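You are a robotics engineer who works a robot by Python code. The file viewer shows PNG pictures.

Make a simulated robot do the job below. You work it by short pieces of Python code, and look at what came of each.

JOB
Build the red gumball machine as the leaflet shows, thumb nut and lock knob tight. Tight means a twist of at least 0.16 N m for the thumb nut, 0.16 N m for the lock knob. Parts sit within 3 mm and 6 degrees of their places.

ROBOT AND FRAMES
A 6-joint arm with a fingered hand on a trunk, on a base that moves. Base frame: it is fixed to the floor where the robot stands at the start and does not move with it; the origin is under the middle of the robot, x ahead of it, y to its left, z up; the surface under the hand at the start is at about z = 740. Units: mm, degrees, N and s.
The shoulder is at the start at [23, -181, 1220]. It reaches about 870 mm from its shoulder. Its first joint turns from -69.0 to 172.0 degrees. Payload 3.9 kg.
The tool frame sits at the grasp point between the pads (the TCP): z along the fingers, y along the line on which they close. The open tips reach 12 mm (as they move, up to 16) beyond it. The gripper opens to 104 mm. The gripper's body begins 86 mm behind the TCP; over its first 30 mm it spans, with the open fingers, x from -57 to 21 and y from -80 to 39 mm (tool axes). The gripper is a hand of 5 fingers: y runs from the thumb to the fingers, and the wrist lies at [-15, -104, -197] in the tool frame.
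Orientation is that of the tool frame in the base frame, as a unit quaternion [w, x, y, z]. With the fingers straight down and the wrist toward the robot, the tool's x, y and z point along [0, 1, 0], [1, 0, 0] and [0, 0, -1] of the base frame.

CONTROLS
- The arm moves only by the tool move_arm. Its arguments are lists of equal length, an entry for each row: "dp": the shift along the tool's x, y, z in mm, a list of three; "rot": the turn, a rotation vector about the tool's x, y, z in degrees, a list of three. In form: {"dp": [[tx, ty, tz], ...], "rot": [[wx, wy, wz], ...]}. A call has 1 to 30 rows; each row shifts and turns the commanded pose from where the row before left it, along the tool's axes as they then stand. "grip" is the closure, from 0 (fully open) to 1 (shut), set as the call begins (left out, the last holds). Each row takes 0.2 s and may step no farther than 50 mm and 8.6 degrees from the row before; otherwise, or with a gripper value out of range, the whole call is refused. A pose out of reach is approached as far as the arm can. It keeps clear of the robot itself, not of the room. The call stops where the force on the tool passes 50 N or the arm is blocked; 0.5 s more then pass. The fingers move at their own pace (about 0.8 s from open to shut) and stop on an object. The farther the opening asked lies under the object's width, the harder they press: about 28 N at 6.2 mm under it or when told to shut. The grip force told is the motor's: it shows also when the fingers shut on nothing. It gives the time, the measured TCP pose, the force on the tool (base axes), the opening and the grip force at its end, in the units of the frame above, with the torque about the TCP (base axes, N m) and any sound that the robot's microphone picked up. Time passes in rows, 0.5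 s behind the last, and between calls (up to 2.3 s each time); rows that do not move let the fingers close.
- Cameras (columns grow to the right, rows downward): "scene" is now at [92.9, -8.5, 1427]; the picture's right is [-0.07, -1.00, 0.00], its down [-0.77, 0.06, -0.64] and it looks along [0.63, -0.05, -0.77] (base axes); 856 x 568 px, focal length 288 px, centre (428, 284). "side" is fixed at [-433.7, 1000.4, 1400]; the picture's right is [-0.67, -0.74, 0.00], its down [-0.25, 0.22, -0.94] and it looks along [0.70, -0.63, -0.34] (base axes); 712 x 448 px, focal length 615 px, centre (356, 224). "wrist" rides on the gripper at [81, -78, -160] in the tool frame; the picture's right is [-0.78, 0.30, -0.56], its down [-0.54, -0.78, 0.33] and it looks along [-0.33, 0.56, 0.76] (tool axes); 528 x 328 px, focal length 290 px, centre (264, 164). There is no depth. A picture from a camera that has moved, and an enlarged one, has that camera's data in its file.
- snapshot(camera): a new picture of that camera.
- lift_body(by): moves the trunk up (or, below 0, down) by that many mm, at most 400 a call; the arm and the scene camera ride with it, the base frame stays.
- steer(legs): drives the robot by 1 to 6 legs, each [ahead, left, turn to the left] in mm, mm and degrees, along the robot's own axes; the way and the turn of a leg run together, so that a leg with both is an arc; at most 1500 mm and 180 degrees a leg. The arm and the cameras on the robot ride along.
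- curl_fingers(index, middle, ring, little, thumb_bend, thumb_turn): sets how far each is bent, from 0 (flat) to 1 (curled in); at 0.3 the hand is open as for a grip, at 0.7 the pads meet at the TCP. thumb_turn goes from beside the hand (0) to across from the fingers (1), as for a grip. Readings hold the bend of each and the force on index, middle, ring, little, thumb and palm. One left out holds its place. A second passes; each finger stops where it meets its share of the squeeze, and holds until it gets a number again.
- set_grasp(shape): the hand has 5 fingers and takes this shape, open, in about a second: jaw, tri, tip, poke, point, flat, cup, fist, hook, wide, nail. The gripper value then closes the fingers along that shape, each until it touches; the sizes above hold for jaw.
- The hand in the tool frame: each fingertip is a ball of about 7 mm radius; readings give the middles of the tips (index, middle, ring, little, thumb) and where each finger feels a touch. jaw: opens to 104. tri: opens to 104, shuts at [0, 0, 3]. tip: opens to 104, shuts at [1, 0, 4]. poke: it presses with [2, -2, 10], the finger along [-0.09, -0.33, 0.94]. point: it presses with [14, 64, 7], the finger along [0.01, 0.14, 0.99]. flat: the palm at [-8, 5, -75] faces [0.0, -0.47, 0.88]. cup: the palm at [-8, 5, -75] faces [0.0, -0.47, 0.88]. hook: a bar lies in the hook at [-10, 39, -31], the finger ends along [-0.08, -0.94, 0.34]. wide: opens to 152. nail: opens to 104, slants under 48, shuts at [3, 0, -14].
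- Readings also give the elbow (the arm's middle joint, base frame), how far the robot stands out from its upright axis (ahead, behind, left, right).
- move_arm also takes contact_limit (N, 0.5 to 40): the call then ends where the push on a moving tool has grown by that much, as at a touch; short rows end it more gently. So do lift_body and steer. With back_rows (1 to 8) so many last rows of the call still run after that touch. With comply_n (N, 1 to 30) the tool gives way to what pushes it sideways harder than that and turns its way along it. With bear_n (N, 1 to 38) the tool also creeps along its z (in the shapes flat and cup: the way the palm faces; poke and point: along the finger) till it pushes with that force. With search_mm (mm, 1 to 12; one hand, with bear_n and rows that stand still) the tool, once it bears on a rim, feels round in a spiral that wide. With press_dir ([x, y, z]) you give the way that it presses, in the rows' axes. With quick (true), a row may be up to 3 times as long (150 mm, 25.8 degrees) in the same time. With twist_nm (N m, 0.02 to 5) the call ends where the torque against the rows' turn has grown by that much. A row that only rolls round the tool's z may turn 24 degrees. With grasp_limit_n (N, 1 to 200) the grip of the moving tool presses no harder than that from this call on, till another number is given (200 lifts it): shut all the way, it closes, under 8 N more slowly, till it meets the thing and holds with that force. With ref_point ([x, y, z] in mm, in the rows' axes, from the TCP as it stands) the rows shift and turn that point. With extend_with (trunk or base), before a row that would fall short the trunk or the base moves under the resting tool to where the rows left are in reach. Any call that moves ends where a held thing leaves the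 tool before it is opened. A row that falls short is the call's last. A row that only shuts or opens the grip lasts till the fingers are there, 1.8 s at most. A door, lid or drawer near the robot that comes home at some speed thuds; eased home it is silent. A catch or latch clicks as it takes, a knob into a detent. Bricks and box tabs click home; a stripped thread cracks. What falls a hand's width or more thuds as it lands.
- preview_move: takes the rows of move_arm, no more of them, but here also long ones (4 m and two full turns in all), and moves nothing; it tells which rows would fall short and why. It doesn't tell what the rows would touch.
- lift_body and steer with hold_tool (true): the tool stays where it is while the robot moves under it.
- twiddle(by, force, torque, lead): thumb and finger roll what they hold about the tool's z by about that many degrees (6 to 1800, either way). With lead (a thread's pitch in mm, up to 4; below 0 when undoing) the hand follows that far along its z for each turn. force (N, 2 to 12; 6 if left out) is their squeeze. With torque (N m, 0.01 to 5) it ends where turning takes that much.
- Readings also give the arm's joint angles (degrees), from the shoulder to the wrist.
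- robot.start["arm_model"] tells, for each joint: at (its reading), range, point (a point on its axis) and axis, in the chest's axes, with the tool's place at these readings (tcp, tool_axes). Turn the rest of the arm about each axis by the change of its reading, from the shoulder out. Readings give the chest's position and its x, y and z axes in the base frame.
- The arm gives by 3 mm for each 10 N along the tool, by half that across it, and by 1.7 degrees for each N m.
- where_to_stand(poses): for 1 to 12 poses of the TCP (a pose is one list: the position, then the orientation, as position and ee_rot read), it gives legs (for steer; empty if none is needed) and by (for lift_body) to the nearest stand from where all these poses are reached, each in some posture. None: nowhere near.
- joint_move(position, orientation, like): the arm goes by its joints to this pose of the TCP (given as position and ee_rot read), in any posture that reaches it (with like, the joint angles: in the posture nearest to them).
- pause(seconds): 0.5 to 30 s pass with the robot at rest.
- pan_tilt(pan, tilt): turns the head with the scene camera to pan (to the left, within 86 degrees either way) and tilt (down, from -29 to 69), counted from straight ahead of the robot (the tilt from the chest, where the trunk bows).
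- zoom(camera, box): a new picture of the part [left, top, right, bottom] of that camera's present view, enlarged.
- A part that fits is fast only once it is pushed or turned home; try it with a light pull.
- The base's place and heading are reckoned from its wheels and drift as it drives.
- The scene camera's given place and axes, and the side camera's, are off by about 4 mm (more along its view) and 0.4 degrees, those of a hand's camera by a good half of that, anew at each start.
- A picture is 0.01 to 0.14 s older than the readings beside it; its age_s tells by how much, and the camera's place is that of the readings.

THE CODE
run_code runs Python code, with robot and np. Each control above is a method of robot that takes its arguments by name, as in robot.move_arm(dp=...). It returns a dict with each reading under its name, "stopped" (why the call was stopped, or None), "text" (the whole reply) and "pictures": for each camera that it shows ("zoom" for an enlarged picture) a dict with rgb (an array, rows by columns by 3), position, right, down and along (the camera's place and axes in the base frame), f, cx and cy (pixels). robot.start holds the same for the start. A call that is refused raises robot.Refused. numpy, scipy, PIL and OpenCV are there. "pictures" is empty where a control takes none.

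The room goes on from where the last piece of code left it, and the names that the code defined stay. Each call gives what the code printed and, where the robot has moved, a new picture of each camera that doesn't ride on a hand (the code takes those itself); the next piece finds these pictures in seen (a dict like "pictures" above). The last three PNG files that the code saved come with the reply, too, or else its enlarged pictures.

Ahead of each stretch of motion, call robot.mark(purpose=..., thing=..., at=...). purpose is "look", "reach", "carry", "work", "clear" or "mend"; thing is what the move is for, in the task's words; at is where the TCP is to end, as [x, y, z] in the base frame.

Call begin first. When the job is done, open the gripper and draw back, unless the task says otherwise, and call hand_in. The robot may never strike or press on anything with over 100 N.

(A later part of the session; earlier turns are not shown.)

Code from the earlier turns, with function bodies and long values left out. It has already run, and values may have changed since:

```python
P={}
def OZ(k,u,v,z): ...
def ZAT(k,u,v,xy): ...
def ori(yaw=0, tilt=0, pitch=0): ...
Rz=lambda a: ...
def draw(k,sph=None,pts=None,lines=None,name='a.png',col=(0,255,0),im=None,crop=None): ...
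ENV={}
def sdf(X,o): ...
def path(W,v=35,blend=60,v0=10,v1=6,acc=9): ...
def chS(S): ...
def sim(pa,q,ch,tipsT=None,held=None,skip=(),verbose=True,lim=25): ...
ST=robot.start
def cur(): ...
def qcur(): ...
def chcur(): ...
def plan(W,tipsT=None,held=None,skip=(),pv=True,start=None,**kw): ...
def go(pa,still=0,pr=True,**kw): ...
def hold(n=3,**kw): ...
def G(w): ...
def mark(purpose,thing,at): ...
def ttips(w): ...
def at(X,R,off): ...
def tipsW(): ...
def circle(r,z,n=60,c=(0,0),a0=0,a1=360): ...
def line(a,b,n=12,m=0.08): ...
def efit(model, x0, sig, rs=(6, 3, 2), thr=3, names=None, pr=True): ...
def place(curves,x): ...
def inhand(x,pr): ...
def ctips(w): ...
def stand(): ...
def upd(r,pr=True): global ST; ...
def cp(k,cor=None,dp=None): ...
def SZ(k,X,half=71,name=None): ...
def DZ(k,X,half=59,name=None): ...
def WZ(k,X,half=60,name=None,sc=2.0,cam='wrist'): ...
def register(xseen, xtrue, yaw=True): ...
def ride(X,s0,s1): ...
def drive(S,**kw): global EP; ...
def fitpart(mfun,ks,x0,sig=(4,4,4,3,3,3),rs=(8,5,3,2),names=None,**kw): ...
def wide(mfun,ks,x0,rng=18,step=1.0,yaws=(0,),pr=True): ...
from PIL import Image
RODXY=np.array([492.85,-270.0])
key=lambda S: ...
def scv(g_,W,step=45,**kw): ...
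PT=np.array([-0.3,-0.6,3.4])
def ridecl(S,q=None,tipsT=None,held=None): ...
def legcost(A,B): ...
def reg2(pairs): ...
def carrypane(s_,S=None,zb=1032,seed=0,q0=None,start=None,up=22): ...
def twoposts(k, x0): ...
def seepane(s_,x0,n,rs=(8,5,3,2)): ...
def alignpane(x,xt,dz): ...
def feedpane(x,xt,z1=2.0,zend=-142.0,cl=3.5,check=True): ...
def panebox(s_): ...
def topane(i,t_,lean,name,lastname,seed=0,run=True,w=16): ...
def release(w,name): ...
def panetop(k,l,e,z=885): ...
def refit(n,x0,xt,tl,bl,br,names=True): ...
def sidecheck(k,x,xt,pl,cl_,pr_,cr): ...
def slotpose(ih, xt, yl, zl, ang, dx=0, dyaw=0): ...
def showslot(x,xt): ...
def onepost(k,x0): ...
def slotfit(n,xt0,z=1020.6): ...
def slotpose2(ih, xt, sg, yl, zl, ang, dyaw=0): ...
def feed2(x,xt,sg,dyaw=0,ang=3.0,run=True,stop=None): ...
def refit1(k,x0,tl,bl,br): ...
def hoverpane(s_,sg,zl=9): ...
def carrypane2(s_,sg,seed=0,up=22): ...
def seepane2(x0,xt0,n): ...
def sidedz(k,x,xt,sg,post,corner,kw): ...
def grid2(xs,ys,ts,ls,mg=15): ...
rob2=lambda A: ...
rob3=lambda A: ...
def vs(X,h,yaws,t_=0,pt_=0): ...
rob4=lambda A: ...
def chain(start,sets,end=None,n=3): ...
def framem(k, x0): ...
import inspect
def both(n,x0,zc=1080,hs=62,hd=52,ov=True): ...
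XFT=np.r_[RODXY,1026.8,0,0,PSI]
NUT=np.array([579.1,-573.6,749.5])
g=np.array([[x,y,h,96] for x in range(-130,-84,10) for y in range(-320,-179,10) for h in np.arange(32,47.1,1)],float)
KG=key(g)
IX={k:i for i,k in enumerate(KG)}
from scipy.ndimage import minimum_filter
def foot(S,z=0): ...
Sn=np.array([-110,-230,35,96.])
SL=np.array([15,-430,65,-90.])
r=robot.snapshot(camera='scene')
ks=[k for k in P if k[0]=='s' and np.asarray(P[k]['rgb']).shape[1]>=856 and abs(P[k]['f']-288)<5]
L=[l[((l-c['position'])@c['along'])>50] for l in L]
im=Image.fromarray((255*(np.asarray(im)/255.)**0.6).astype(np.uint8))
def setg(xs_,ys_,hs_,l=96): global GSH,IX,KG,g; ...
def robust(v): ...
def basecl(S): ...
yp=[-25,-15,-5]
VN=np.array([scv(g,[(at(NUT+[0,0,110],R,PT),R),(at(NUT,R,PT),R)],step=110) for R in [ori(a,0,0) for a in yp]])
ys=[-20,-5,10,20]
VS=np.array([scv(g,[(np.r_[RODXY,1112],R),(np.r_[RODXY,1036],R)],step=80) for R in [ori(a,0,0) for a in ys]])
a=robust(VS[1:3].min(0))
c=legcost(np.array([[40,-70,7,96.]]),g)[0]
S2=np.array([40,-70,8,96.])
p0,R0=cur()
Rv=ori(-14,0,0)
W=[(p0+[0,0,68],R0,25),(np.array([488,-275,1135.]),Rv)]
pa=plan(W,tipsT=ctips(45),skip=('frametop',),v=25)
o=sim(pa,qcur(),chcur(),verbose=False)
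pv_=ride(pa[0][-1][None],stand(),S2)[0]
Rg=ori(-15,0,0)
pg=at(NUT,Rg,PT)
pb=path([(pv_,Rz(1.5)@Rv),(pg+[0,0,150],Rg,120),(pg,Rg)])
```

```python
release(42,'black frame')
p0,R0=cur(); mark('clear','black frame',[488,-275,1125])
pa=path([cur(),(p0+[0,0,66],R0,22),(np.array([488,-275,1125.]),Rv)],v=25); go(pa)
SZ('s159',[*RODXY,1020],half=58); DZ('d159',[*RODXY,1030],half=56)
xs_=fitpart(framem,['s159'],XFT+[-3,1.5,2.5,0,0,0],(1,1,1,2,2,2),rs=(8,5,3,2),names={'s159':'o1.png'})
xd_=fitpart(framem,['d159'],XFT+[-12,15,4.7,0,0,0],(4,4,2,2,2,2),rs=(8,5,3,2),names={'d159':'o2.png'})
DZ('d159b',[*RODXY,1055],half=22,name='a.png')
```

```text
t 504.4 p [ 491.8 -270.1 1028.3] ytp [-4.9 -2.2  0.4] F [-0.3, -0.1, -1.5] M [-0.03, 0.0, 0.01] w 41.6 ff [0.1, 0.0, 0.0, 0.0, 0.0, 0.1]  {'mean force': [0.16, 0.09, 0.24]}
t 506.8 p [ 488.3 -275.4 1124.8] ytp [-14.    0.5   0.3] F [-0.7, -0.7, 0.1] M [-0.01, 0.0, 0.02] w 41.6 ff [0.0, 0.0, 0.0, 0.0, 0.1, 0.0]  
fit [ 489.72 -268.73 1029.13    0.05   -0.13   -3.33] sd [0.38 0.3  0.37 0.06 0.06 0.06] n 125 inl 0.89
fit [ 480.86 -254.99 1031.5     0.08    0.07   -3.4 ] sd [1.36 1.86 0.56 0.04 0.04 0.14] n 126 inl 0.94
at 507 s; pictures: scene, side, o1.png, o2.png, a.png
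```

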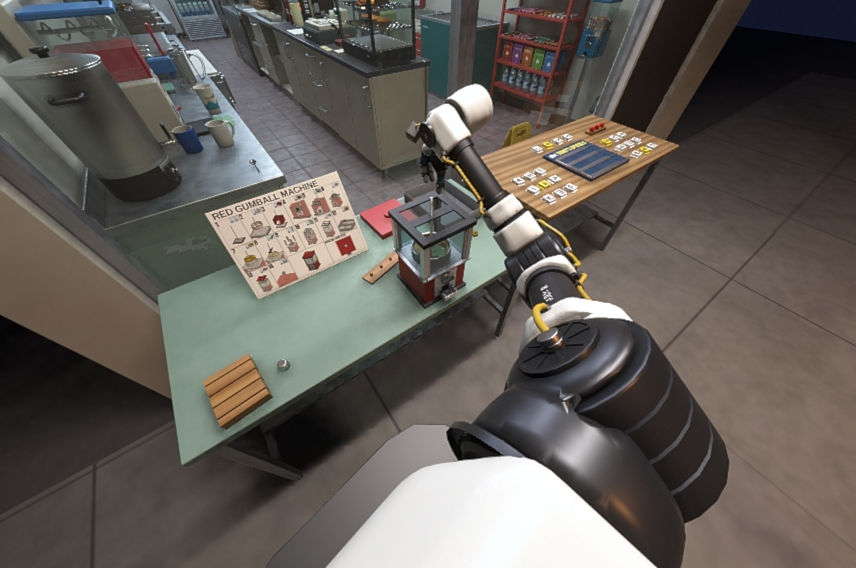

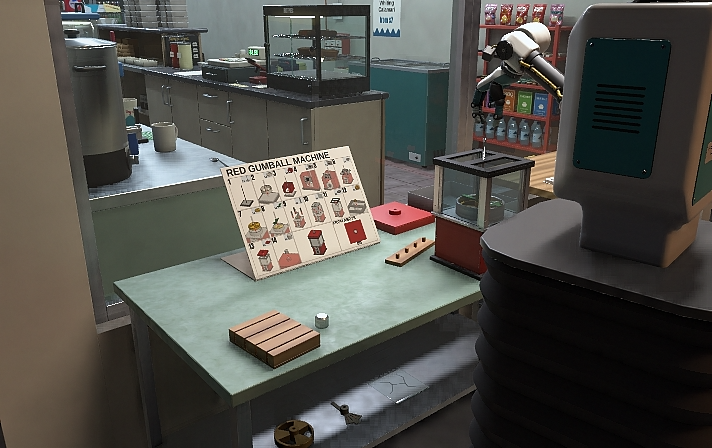

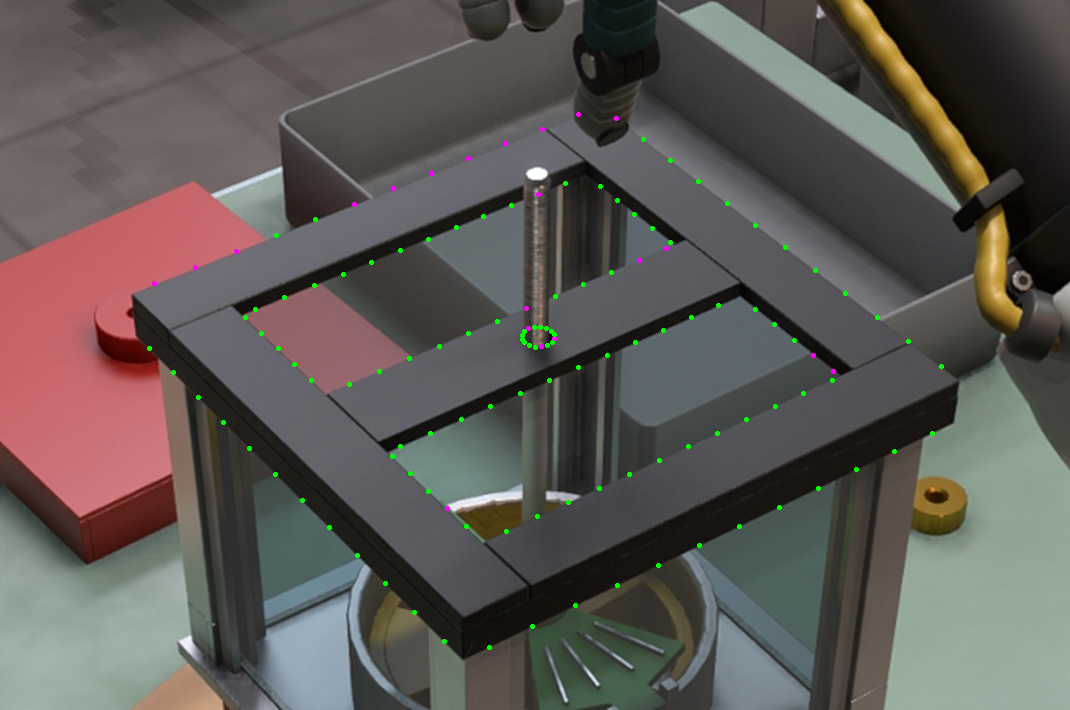

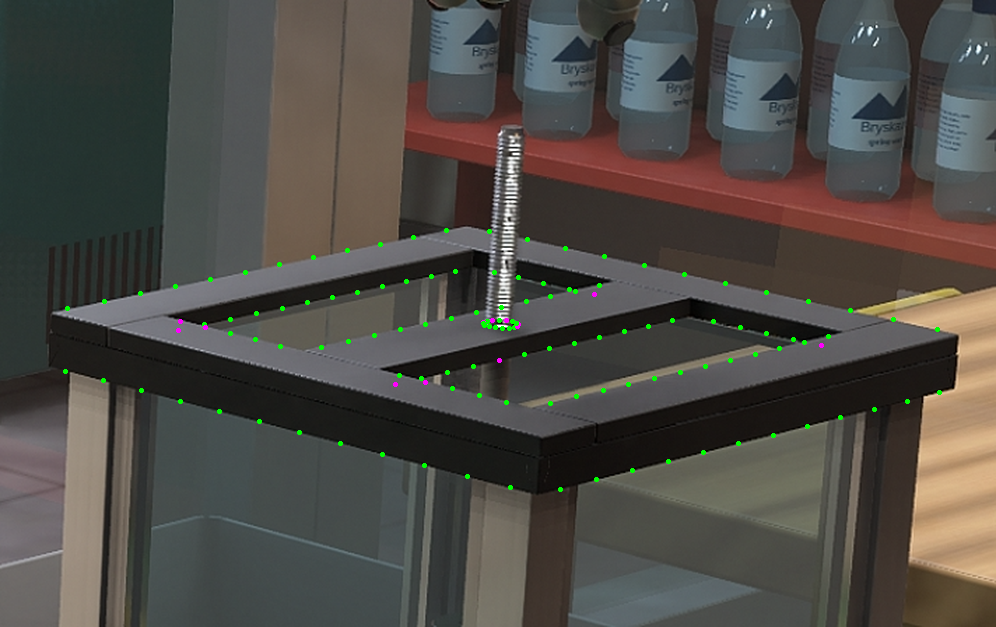

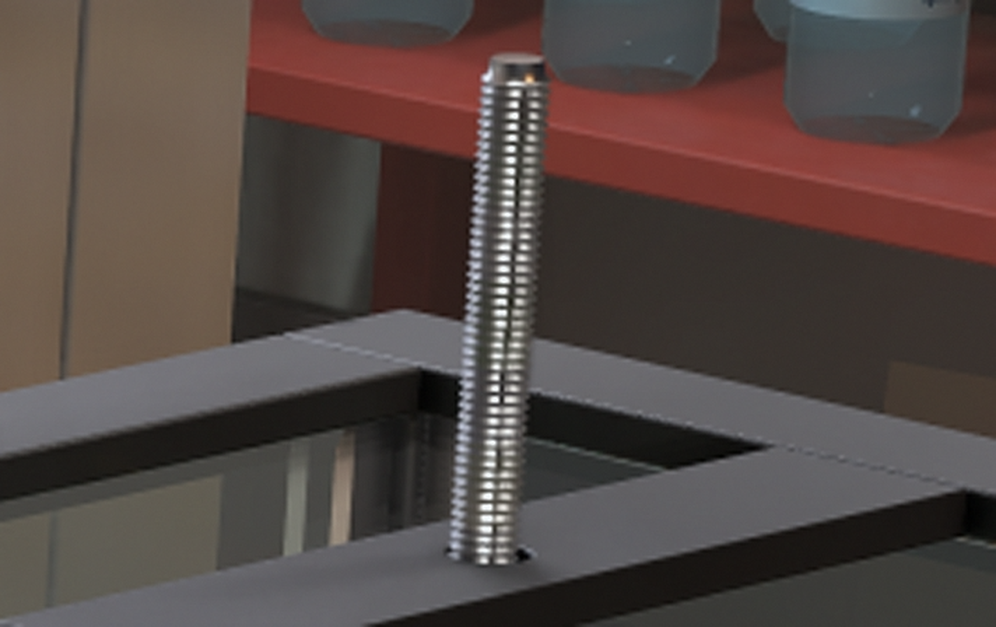

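```python
OFS=xs_-XFT; OFD=xd_-XFT
Rg=ori(-15,0,0); pg=at(NUT,Rg,PT); mark('reach','thumb nut',pg)
upd(robot.set_grasp(shape='tip')); print(np.round(ST['fingertips'],1).tolist())
if ridecl(S2)>25: drive(S2)
SZ('s160',[*RODXY,1000],half=75); x=wide(framem,['s160'],XFT+OFS,18); x=fitpart(framem,['s160'],x,(3,3,.05,.05,.05,1),rs=(3,2,2),names={'s160':'o1.png'}); print(x-XFT-OFS)
WZ('w160',NUT,half=264,name='a.png')
```

```text
t 507.7 p [ 488.7 -275.  1125. ] ytp [-14.    0.5   0.3] F [0.5, -0.6, -0.7] M [0.01, 0.0, -0.01] w 99.1 ff [0.0, 0.0, 0.0, 0.1, 0.1, 0.0]  
[[0.9, 55.2, 3.3], [-9.8, -4.7, -44.4], [-25.0, -7.0, -55.7], [-35.9, -8.2, -61.3], [0.0, -59.4, 2.2]]
ride {'rod': 51.4}
t 510.4 p [ 622.3 -542.  1124.3] ytp [-12.7   0.4   0.3] F [0.5, -0.2, -0.3] M [-0.01, -0.01, 0.03] w 100.0 ff [0.0, 0.0, 0.1, 0.0, 0.1, 0.1]  
stand [ 33.8 -72.9   7.7  96. ]
wide [ 486.72 -270.73 1029.13    0.05   -0.13   -3.33] score 3.17 next 2.06
fit [ 486.62 -270.78 1029.12    0.05   -0.12   -3.53] sd [0.06 0.06 0.05 0.05 0.04 0.06] n 129 inl 0.80
[-3.1  -2.06 -0.01  0.    0.   -0.21]
at 510 s; pictures: scene, side, o1.png, a.png
```

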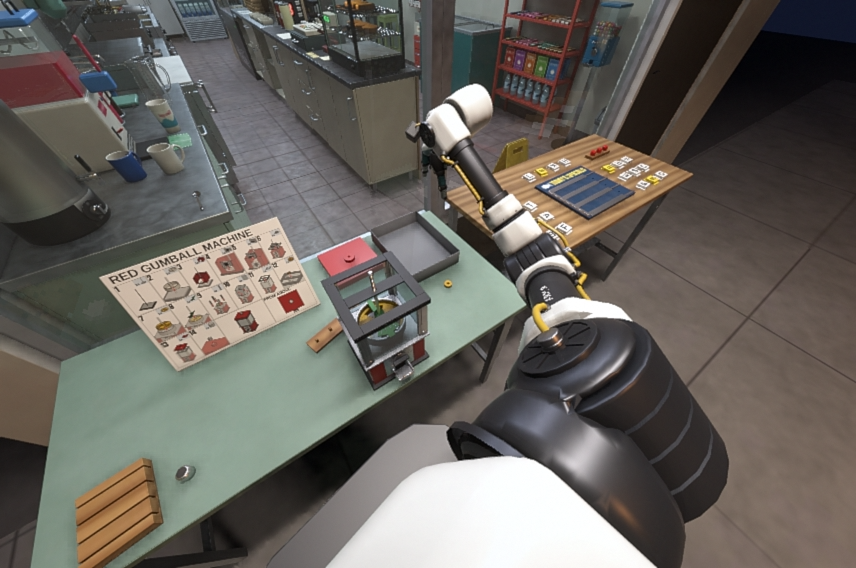

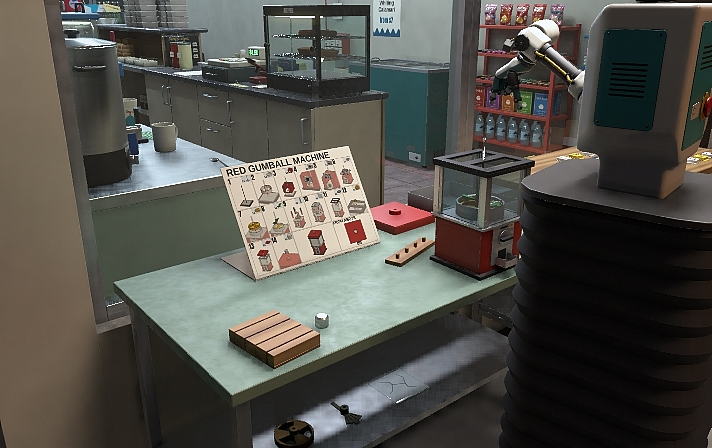

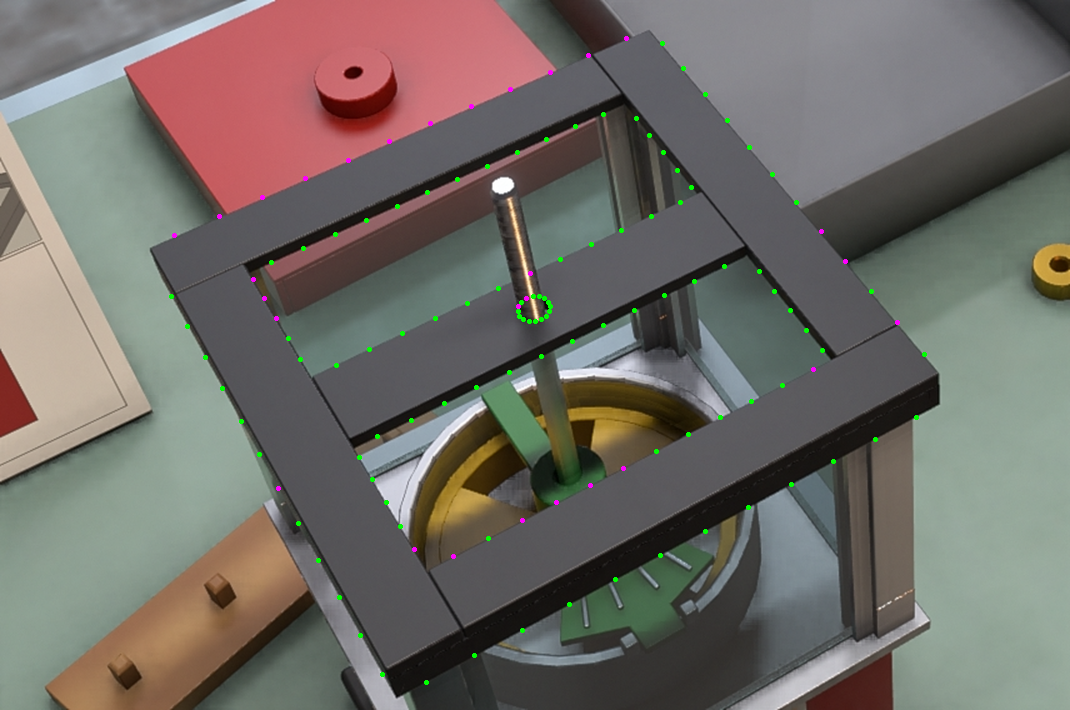

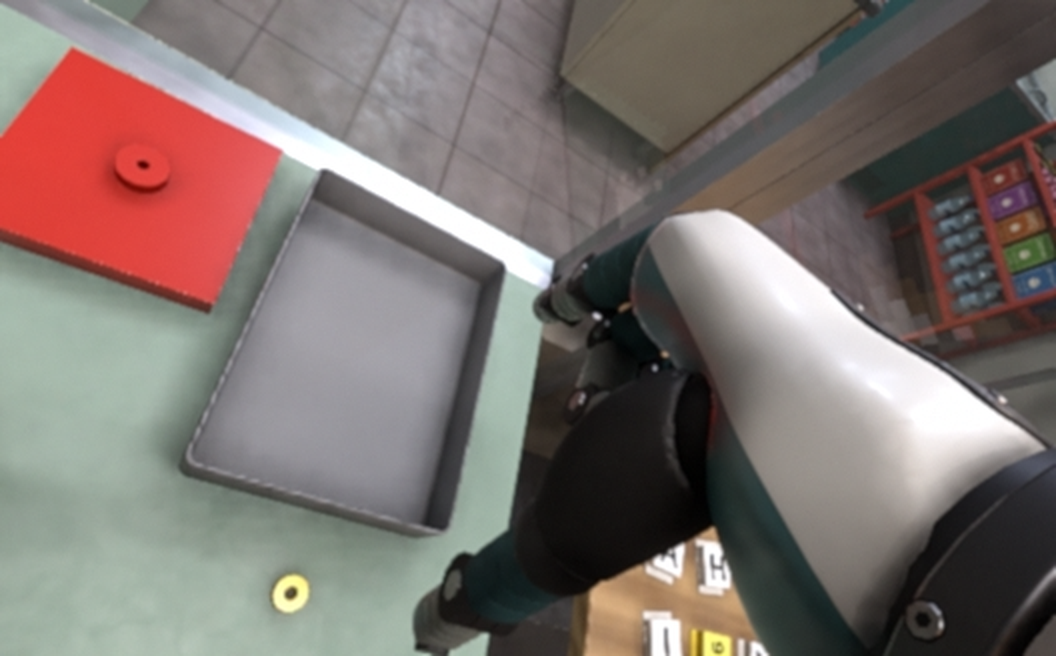

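```python
register(x-OFS,XFT); print(stand())
WZ('w161',NUT,half=22,name='a.png'); SZ('s161',NUT,half=14,name='b.png')
print(OZ('w160',181,466,798),OZ('w160',444,535,798),OZ('w160',290,593,752))
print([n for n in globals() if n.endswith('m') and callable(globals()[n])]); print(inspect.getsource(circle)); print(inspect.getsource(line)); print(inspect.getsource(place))
```

```text
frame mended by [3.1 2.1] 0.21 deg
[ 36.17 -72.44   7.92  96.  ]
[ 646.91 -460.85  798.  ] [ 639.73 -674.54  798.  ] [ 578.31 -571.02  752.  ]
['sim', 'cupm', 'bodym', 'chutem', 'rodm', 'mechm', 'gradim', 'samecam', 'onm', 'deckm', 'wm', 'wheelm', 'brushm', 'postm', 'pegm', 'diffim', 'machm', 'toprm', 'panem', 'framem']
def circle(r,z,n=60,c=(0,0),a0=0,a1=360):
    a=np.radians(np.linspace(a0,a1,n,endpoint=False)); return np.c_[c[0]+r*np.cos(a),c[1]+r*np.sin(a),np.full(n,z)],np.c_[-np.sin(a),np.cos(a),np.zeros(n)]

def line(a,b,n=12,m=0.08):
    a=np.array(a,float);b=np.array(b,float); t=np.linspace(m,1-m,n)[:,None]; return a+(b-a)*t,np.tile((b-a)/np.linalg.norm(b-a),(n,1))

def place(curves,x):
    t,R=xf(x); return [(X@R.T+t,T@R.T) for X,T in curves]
at 510 s; pictures: a.png, b.png
```

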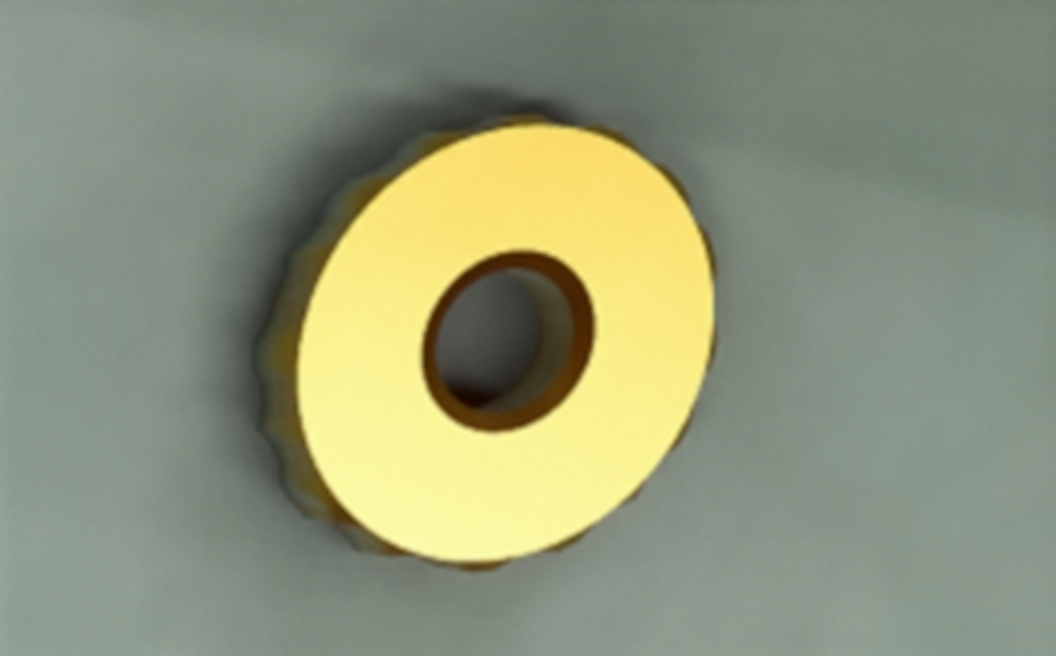

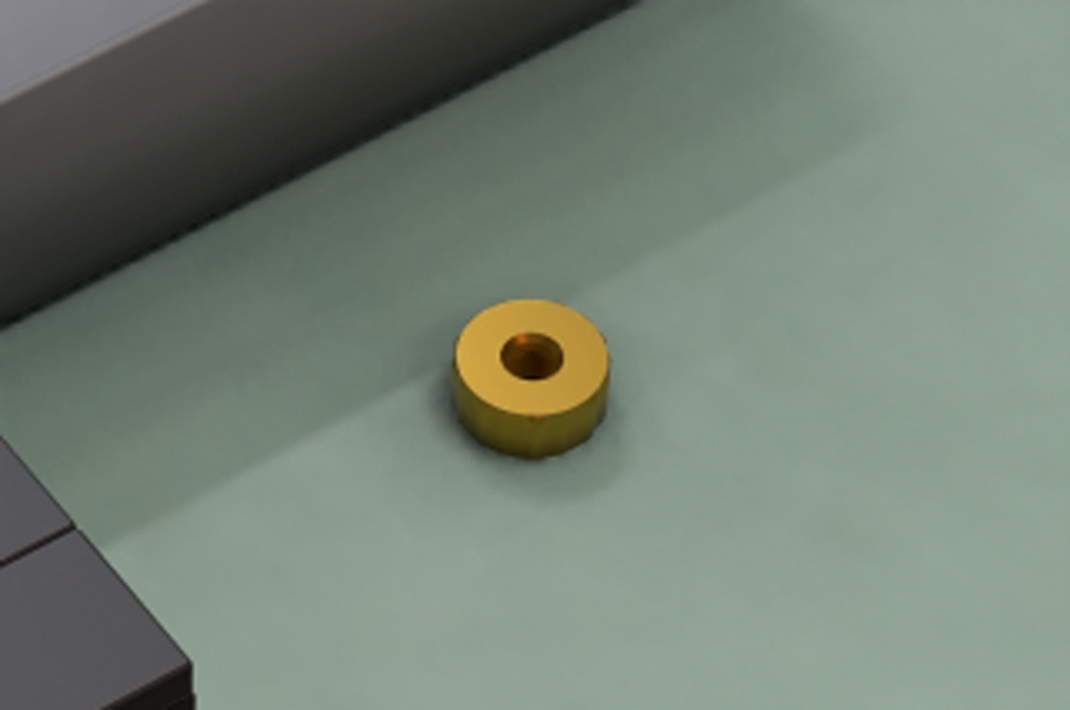

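```python
for k,uv in (('w161',(508,342)),('s161',(532,357))):
    c0=OZ(k,*uv,752); y=efit(lambda y:{k:[circle(y[2],752,40,y[:2]),circle(y[3],752,24,y[:2])]},[*c0[:2],13.3,5.4],[1,1,.5,.5],rs=(5,3,2),names={k:'o1.png' if k[0]=='w' else 'o2.png'})
    if k[0]=='w': NW=y
    else: NS=y
a=OZ('s161',533,417,752); print(ZAT('s161',534,457,a[:2]+[-0.25,0.25]))
NR=NW[2]; NH=NW[3]
def nutm(k,x0): return [circle(NR,0,40),circle(NH,0,20)]
NUT=np.r_[(NW[:2]*2+NS[:2])/3,750.3]; pg=at(NUT,Rg,PT); print(NUT)
pa=plan([(pg+[0,0,150],Rg,120),(pg+[0,0,32],Rg)],tipsT=ttips(42),skip=('nut',))
```

```text
fit [ 578.12 -572.04   13.32    5.54] sd [0.01 0.02 0.01 0.02] n 64 inl 1.00
fit [ 577.44 -571.63   13.32    5.52] sd [0.03 0.03 0.03 0.03] n 64 inl 0.98
(np.float64(741.5071370972746), np.float64(0.7504547432041626))
[ 577.89 -571.9   750.3 ]
rows 13 err 0.0 dq 6 |q6| 41 self 106 marg [ 74.  58.  53. 124.  27. 150.] end [ 15.  35.  57.  31. -41.   6.] {'arm': {}, 'hand': {'tray': 19.0}}
preview: every row is in reach
fingertips at the last pose, as now bent (base frame): [[619.0, -591.0, 783.0], [560.0, -584.0, 834.0], [552.0, -599.0, 842.0], [548.0, -609.0, 849.0], [508.0, -560.0, 785.0]]
at 510 s; pictures: scene, side, o1.png, o2.png
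```

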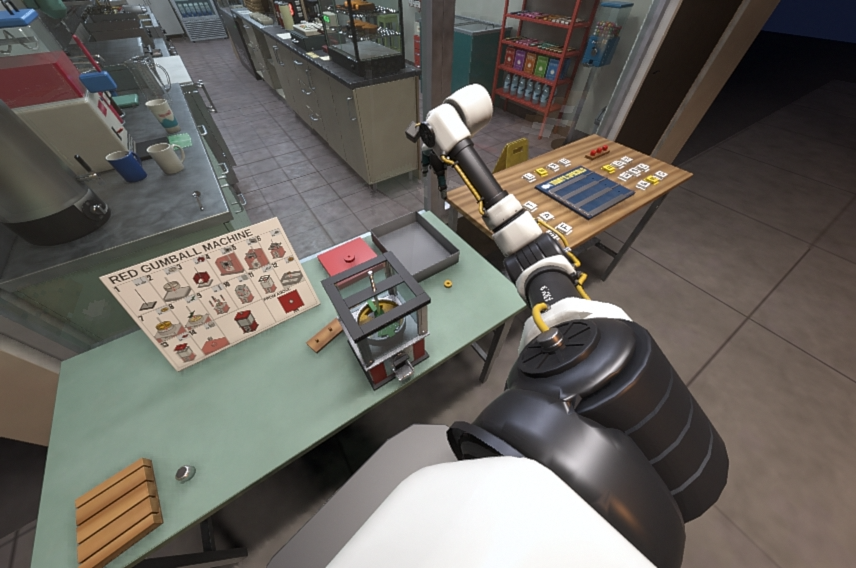

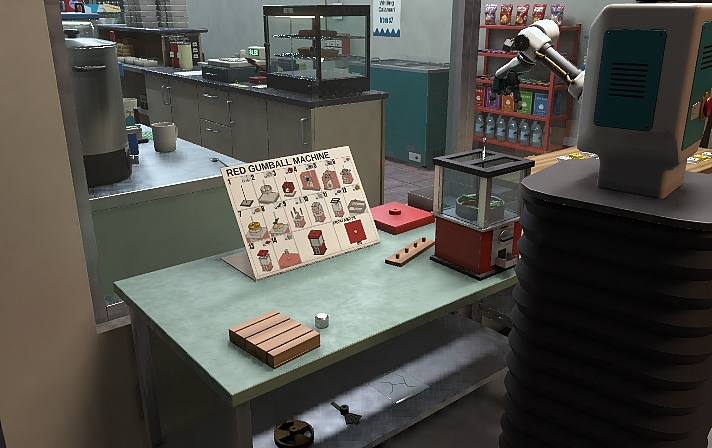

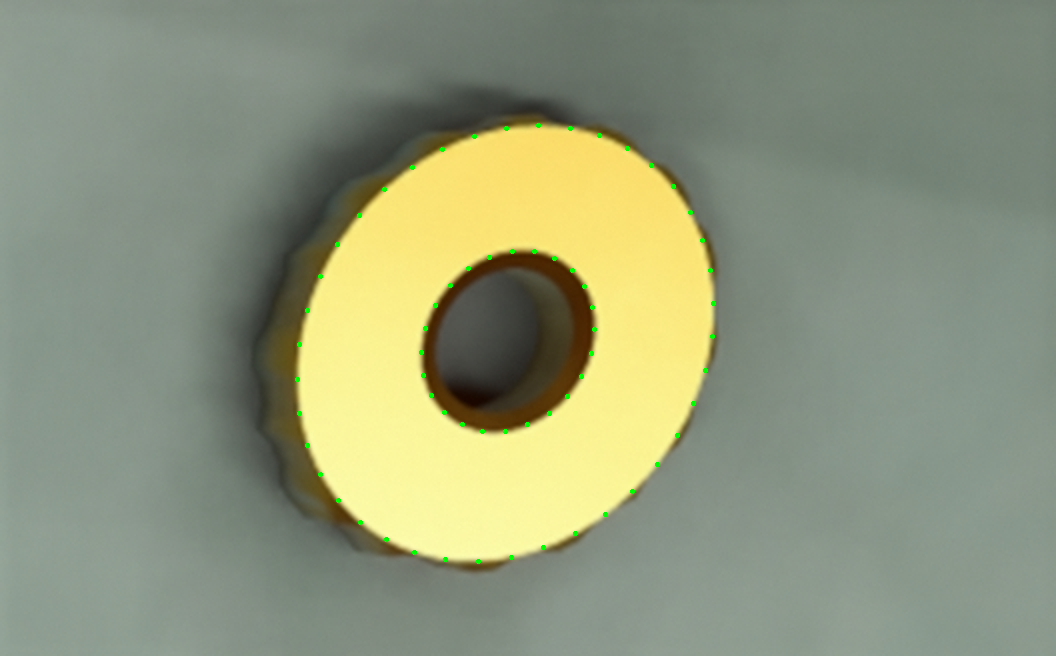

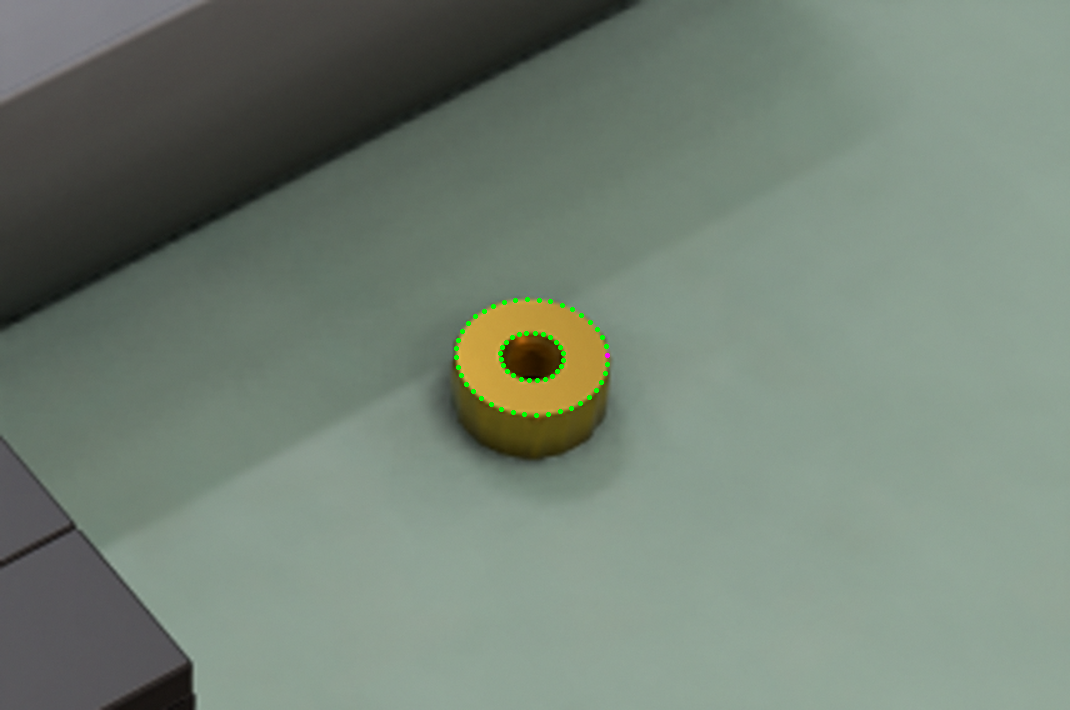

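```python
go(pa,grip=G(42))
WZ('w162',np.r_[NUT[:2],752],half=70,name='a.png')
x=wide(nutm,['w162'],np.r_[NUT[:2],752,0,0,0],6); x=fitpart(nutm,['w162'],x,(3,3,3,.05,.05,.05),rs=(4,3,2),names={'w162':'o1.png'})
x2=fitpart(nutm,['w162'],np.r_[x[:2],752,0,0,0],(3,3,.02,.05,.05,.05),rs=(6,3,2))
print(tipsW()[[0,4]].round(1)); SZ('s162',NUT+[0,0,20],half=30,name='b.png')
```

```text
t 514.0 p [ 579.5 -571.6  786.6] ytp [-15.    0.3  -0. ] F [0.3, 0.4, -0.2] M [0.01, 0.02, 0.01] w 41.2 ff [0.0, 0.0, 0.0, 0.0, 0.0, 0.0]  
wide [ 578.89 -573.9   752.      0.      0.      0.  ] score 2.75 next 1.01
fit [ 578.57 -573.22  753.      0.     -0.     -0.  ] sd [0.1  0.17 0.35 0.05 0.05 0.05] n 55 inl 0.96
fit [ 578.84 -573.69  752.     -0.01   -0.01   -0.  ] sd [0.03 0.03 0.02 0.05 0.05 0.05] n 55 inl 0.95
[[ 606.8 -579.   782.1]
 [ 550.6 -564.5  783.7]]
at 514 s; pictures: scene, side, a.png, o1.png, b.png
```

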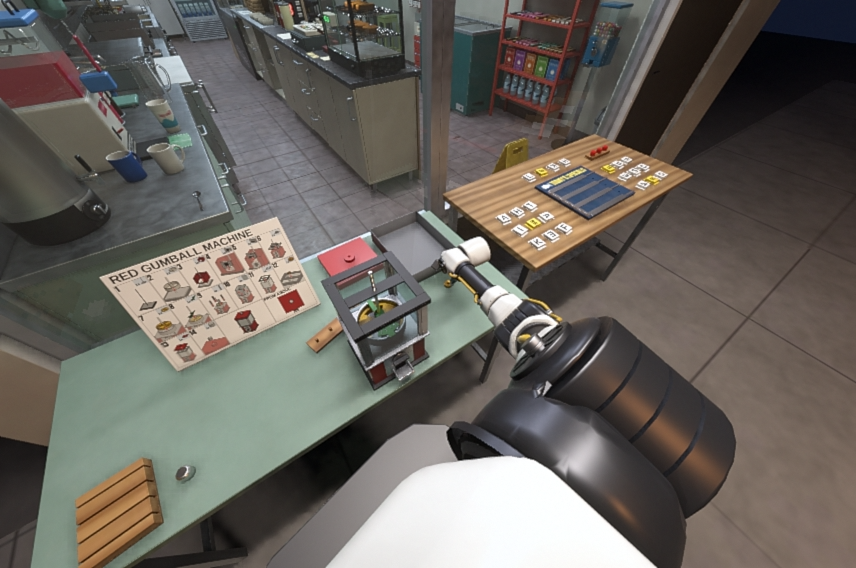

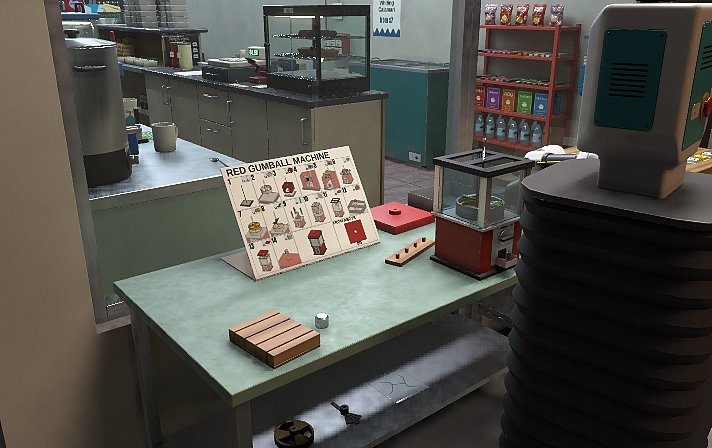

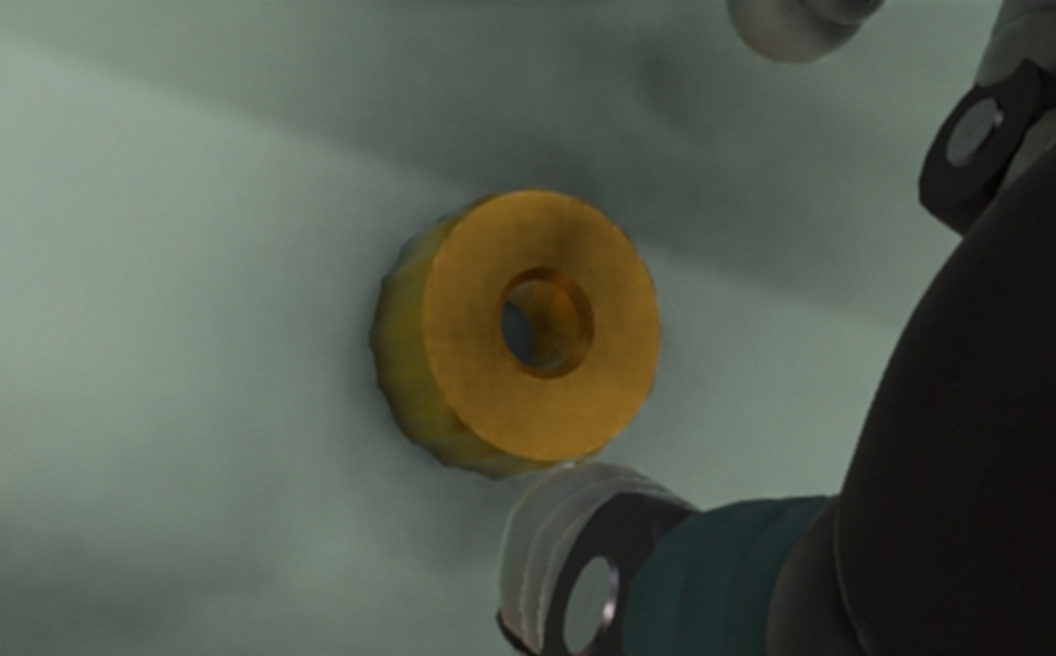

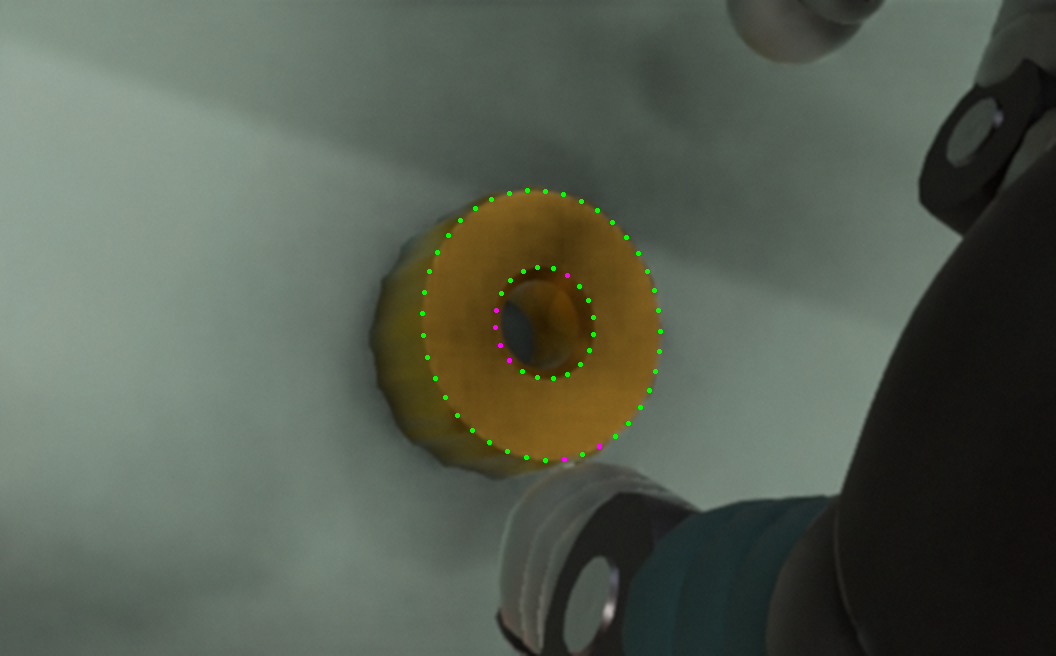

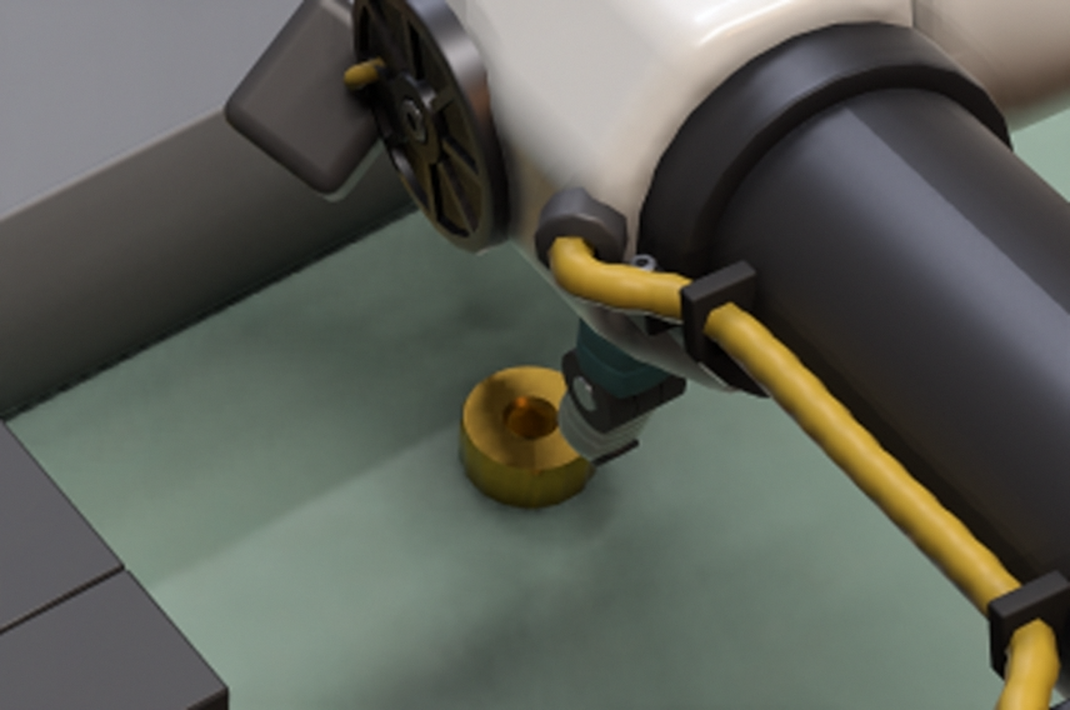

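```python
Rg=ori(-15,0,0.8); pg=at([578.6,-573.35,746.3],Rg,PT); print(pg-cur()[0])
r=go(path([cur(),(pg+[0,0,20],Rg,6),(pg,Rg)],v=6,v0=6,v1=1.5,acc=0.9),contact_limit=2)
print(tipsW()[[0,4]].round(1),ST['touch'])
WZ('w163',np.r_[NUT[:2],752],half=70,name='a.png')
x=wide(nutm,['w163'],np.r_[x[:3],0,0,0],4); x=fitpart(nutm,['w163'],x,(3,3,3,.05,.05,.05),rs=(4,3,2),names={'w163':'o1.png'}); print(inhand(x,cur())[0])
```

```text
[ -0.24  -1.62 -36.89]
t 516.5 p [ 578.1 -574.9  753.5] ytp [-14.9  -0.    0.6] F [0.0, 1.1, -0.3] M [-0.02, 0.0, 0.01] w 41.2 ff [0.0, 0.1, 0.1, 0.0, 0.0, 0.1] STOP:stopped in row 9: the force on the tool changed by as much as was asked; the commanded pose now lies on the ro 
Traceback (most recent call last):
  File "code372", line 3, in <module>
    print(tipsW()[[0,4]].round(1),ST['touch'])
                                  ~~^^^^^^^^^
KeyError: 'touch'
at 516 s; pictures: scene, side
```

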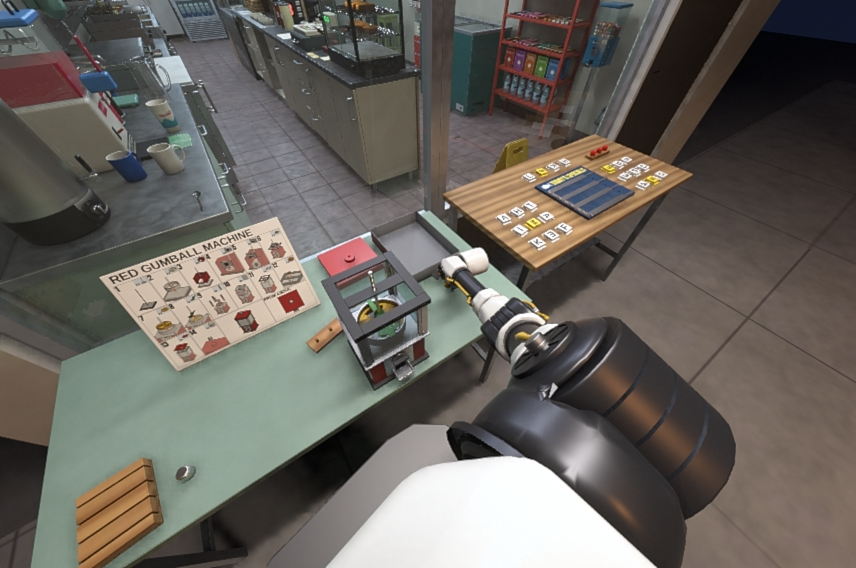

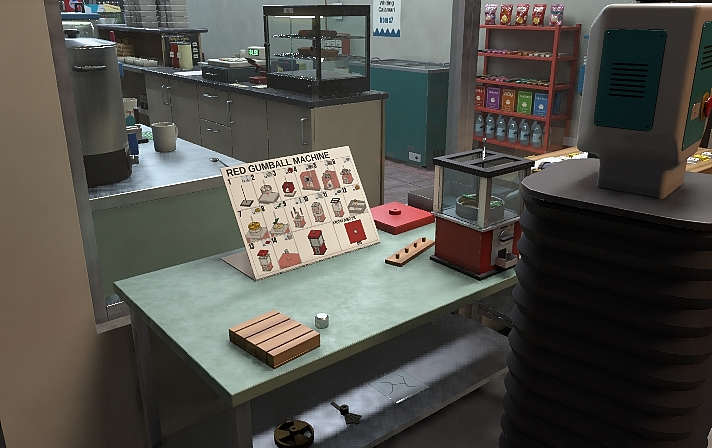

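```python
print(tipsW()[[0,4]].round(1),np.round(ST['fingertips'],1)[[0,4]])
WZ('w163',np.r_[NUT[:2],752],half=80,name='a.png')
x=wide(nutm,['w163'],np.r_[x[:3],0,0,0],4); x=fitpart(nutm,['w163'],x,(3,3,3,.05,.05,.05),rs=(4,3,2),names={'w163':'o1.png'}); print(inhand(x,cur())[0])
SZ('s163',NUT+[0,0,5],half=16,name='b.png')
```

```text
[[ 605.5 -582.3  749.3]
 [ 549.3 -567.9  750.3]] [[ -0.1  28.3   4.5]
 [ -0.6 -29.7   2.9]]
wide [ 576.57 -572.22  753.      0.      0.      0.  ] score 1.64 next 0.50
fit [ 576.85 -573.64  751.39    0.      0.     -0.  ] sd [0.11 0.18 0.29 0.05 0.05 0.05] n 48 inl 0.98
[ 0.91 -1.58  2.1 ]
at 516 s; pictures: a.png, o1.png, b.png
```

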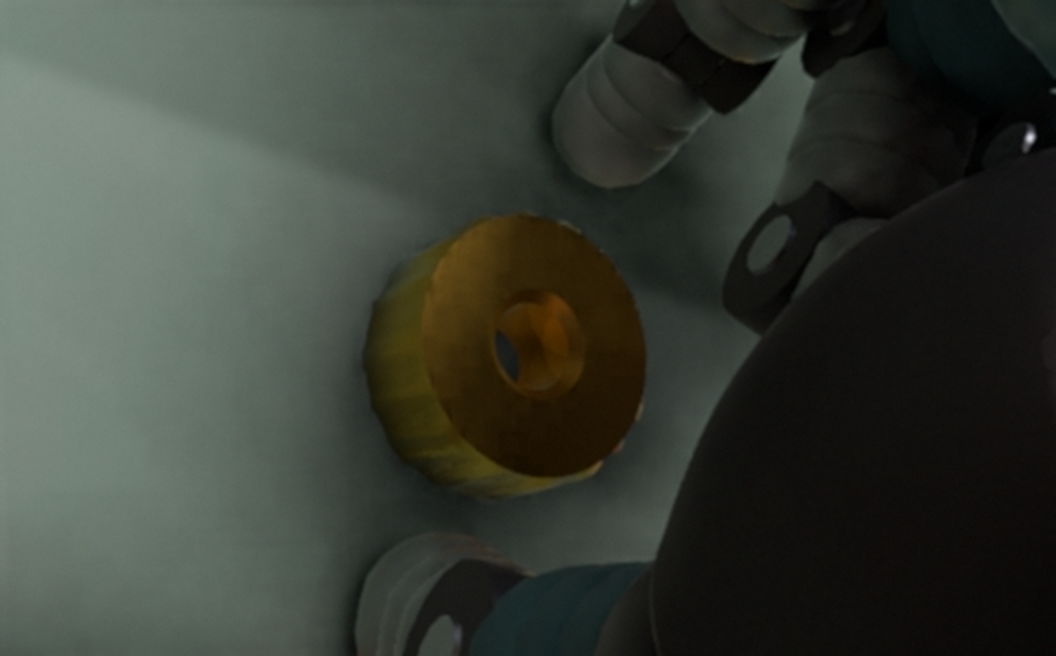

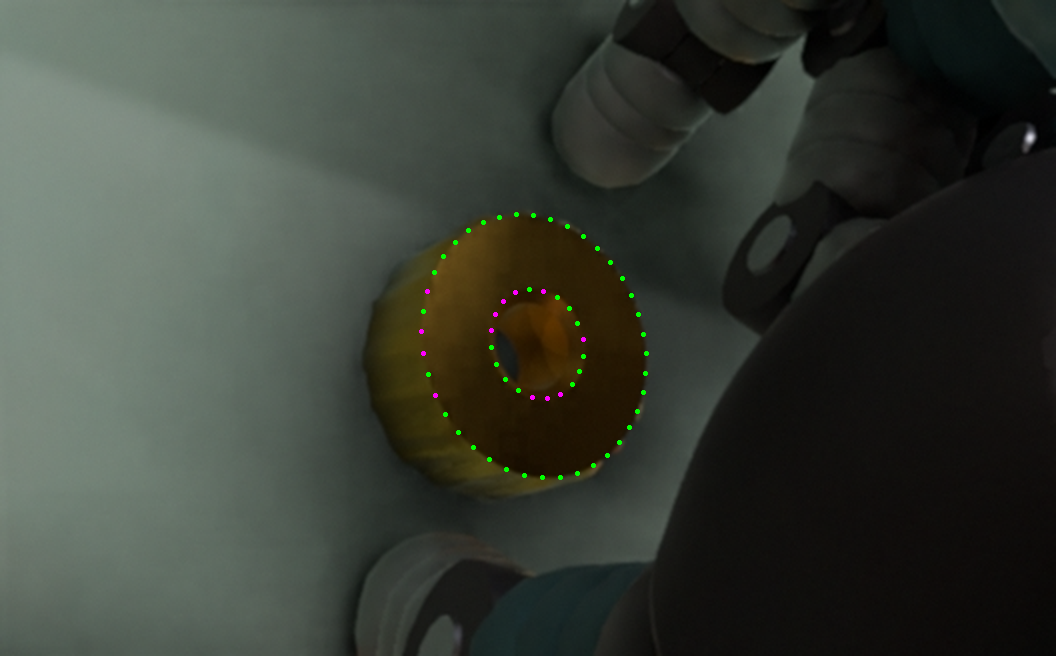

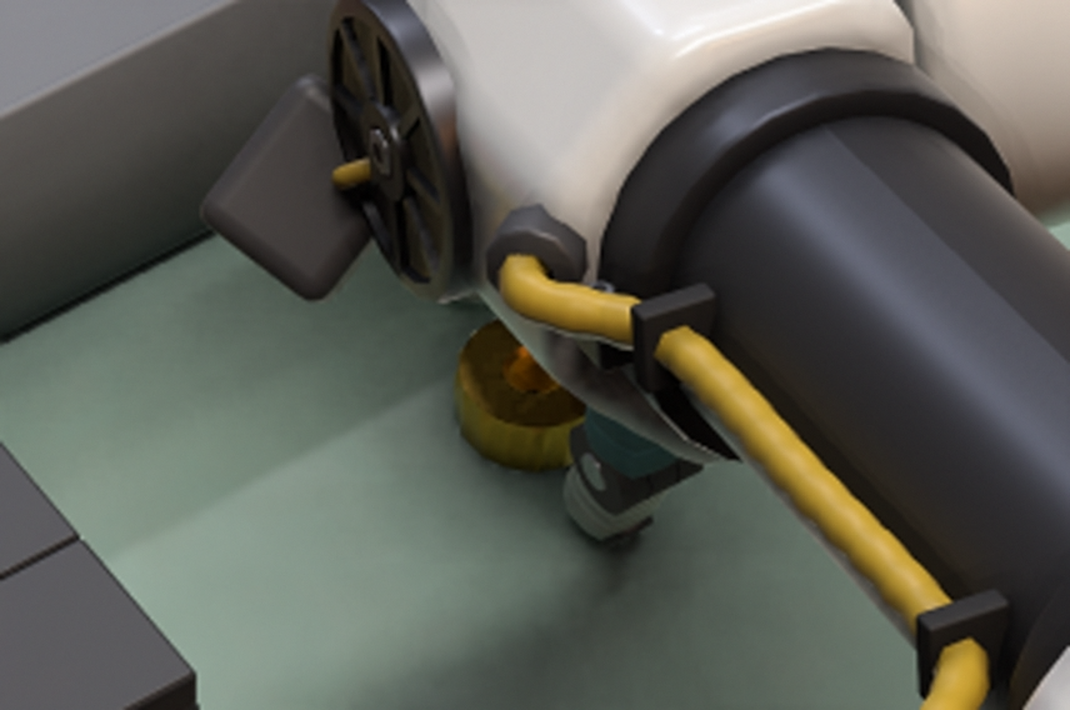

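```python
r=upd(robot.move_arm(dp=[[1.0,-0.7,0.6],[0,0,0]],rot=[[0,0,0]]*2,bear_n=2))
print(tipsW()[[0,4]].round(1),ST.get('touch'))
r=hold(2,grip=1.0,grasp_limit_n=7,bear_n=2)
print(tipsW()[[0,4]].round(1),np.round(ST['fingertips'],1).tolist(),ST.get('touch'))
WZ('w164',np.r_[NUT[:2],752],half=80,name='a.png')
x=wide(nutm,['w164'],np.r_[x[:3],0,0,0],4); x=fitpart(nutm,['w164'],x,(3,3,3,3,3,.05),rs=(4,3,2),names={'w164':'o1.png'}); print(inhand(x,cur())[0])
```

```text
t 517.3 p [ 578.6 -573.3  752. ] ytp [-14.9  -0.    0.6] F [0.4, -1.5, 3.3] M [0.05, 0.1, 0.01] w 41.7 ff [0.0, 0.1, 0.1, 0.0, 3.2, 0.0]  
[[ 606.  -580.7  747.8]
 [ 550.1 -567.   748.1]] [None, None, None, None, [3.0, -33.4, 12.6]]
t 518.9 p [ 577.4 -572.7  751.5] ytp [-14.9   0.    0.7] F [0.0, -0.4, 1.8] M [-0.04, 0.0, 0.04] w 20.6 ff [7.9, 0.0, 0.0, 0.0, 7.5, 0.0]  {'mean force': [-0.76, 0.04, 1.99]}
[[ 592.6 -576.7  747.8]
 [ 557.3 -567.1  748. ]] [[0.1, 15.7, 3.9], [-8.3, -2.9, -49.7], [-24.9, -6.6, -58.9], [-35.3, -7.4, -65.0], [0.3, -20.9, 3.2]] [[0.3, 10.5, 4.8], None, None, None, [-0.4, -16.0, 2.7]]
wide [ 575.85 -573.64  751.39    0.      0.      0.  ] score 1.73 next 0.49
fit [ 575.64 -573.78  751.51    0.08    2.17    0.  ] sd [0.24 0.43 0.71 0.57 0.65 0.05] n 41 inl 0.83
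[-1.46 -1.41 -0.03]
at 519 s; pictures: scene, side, a.png, o1.png
```

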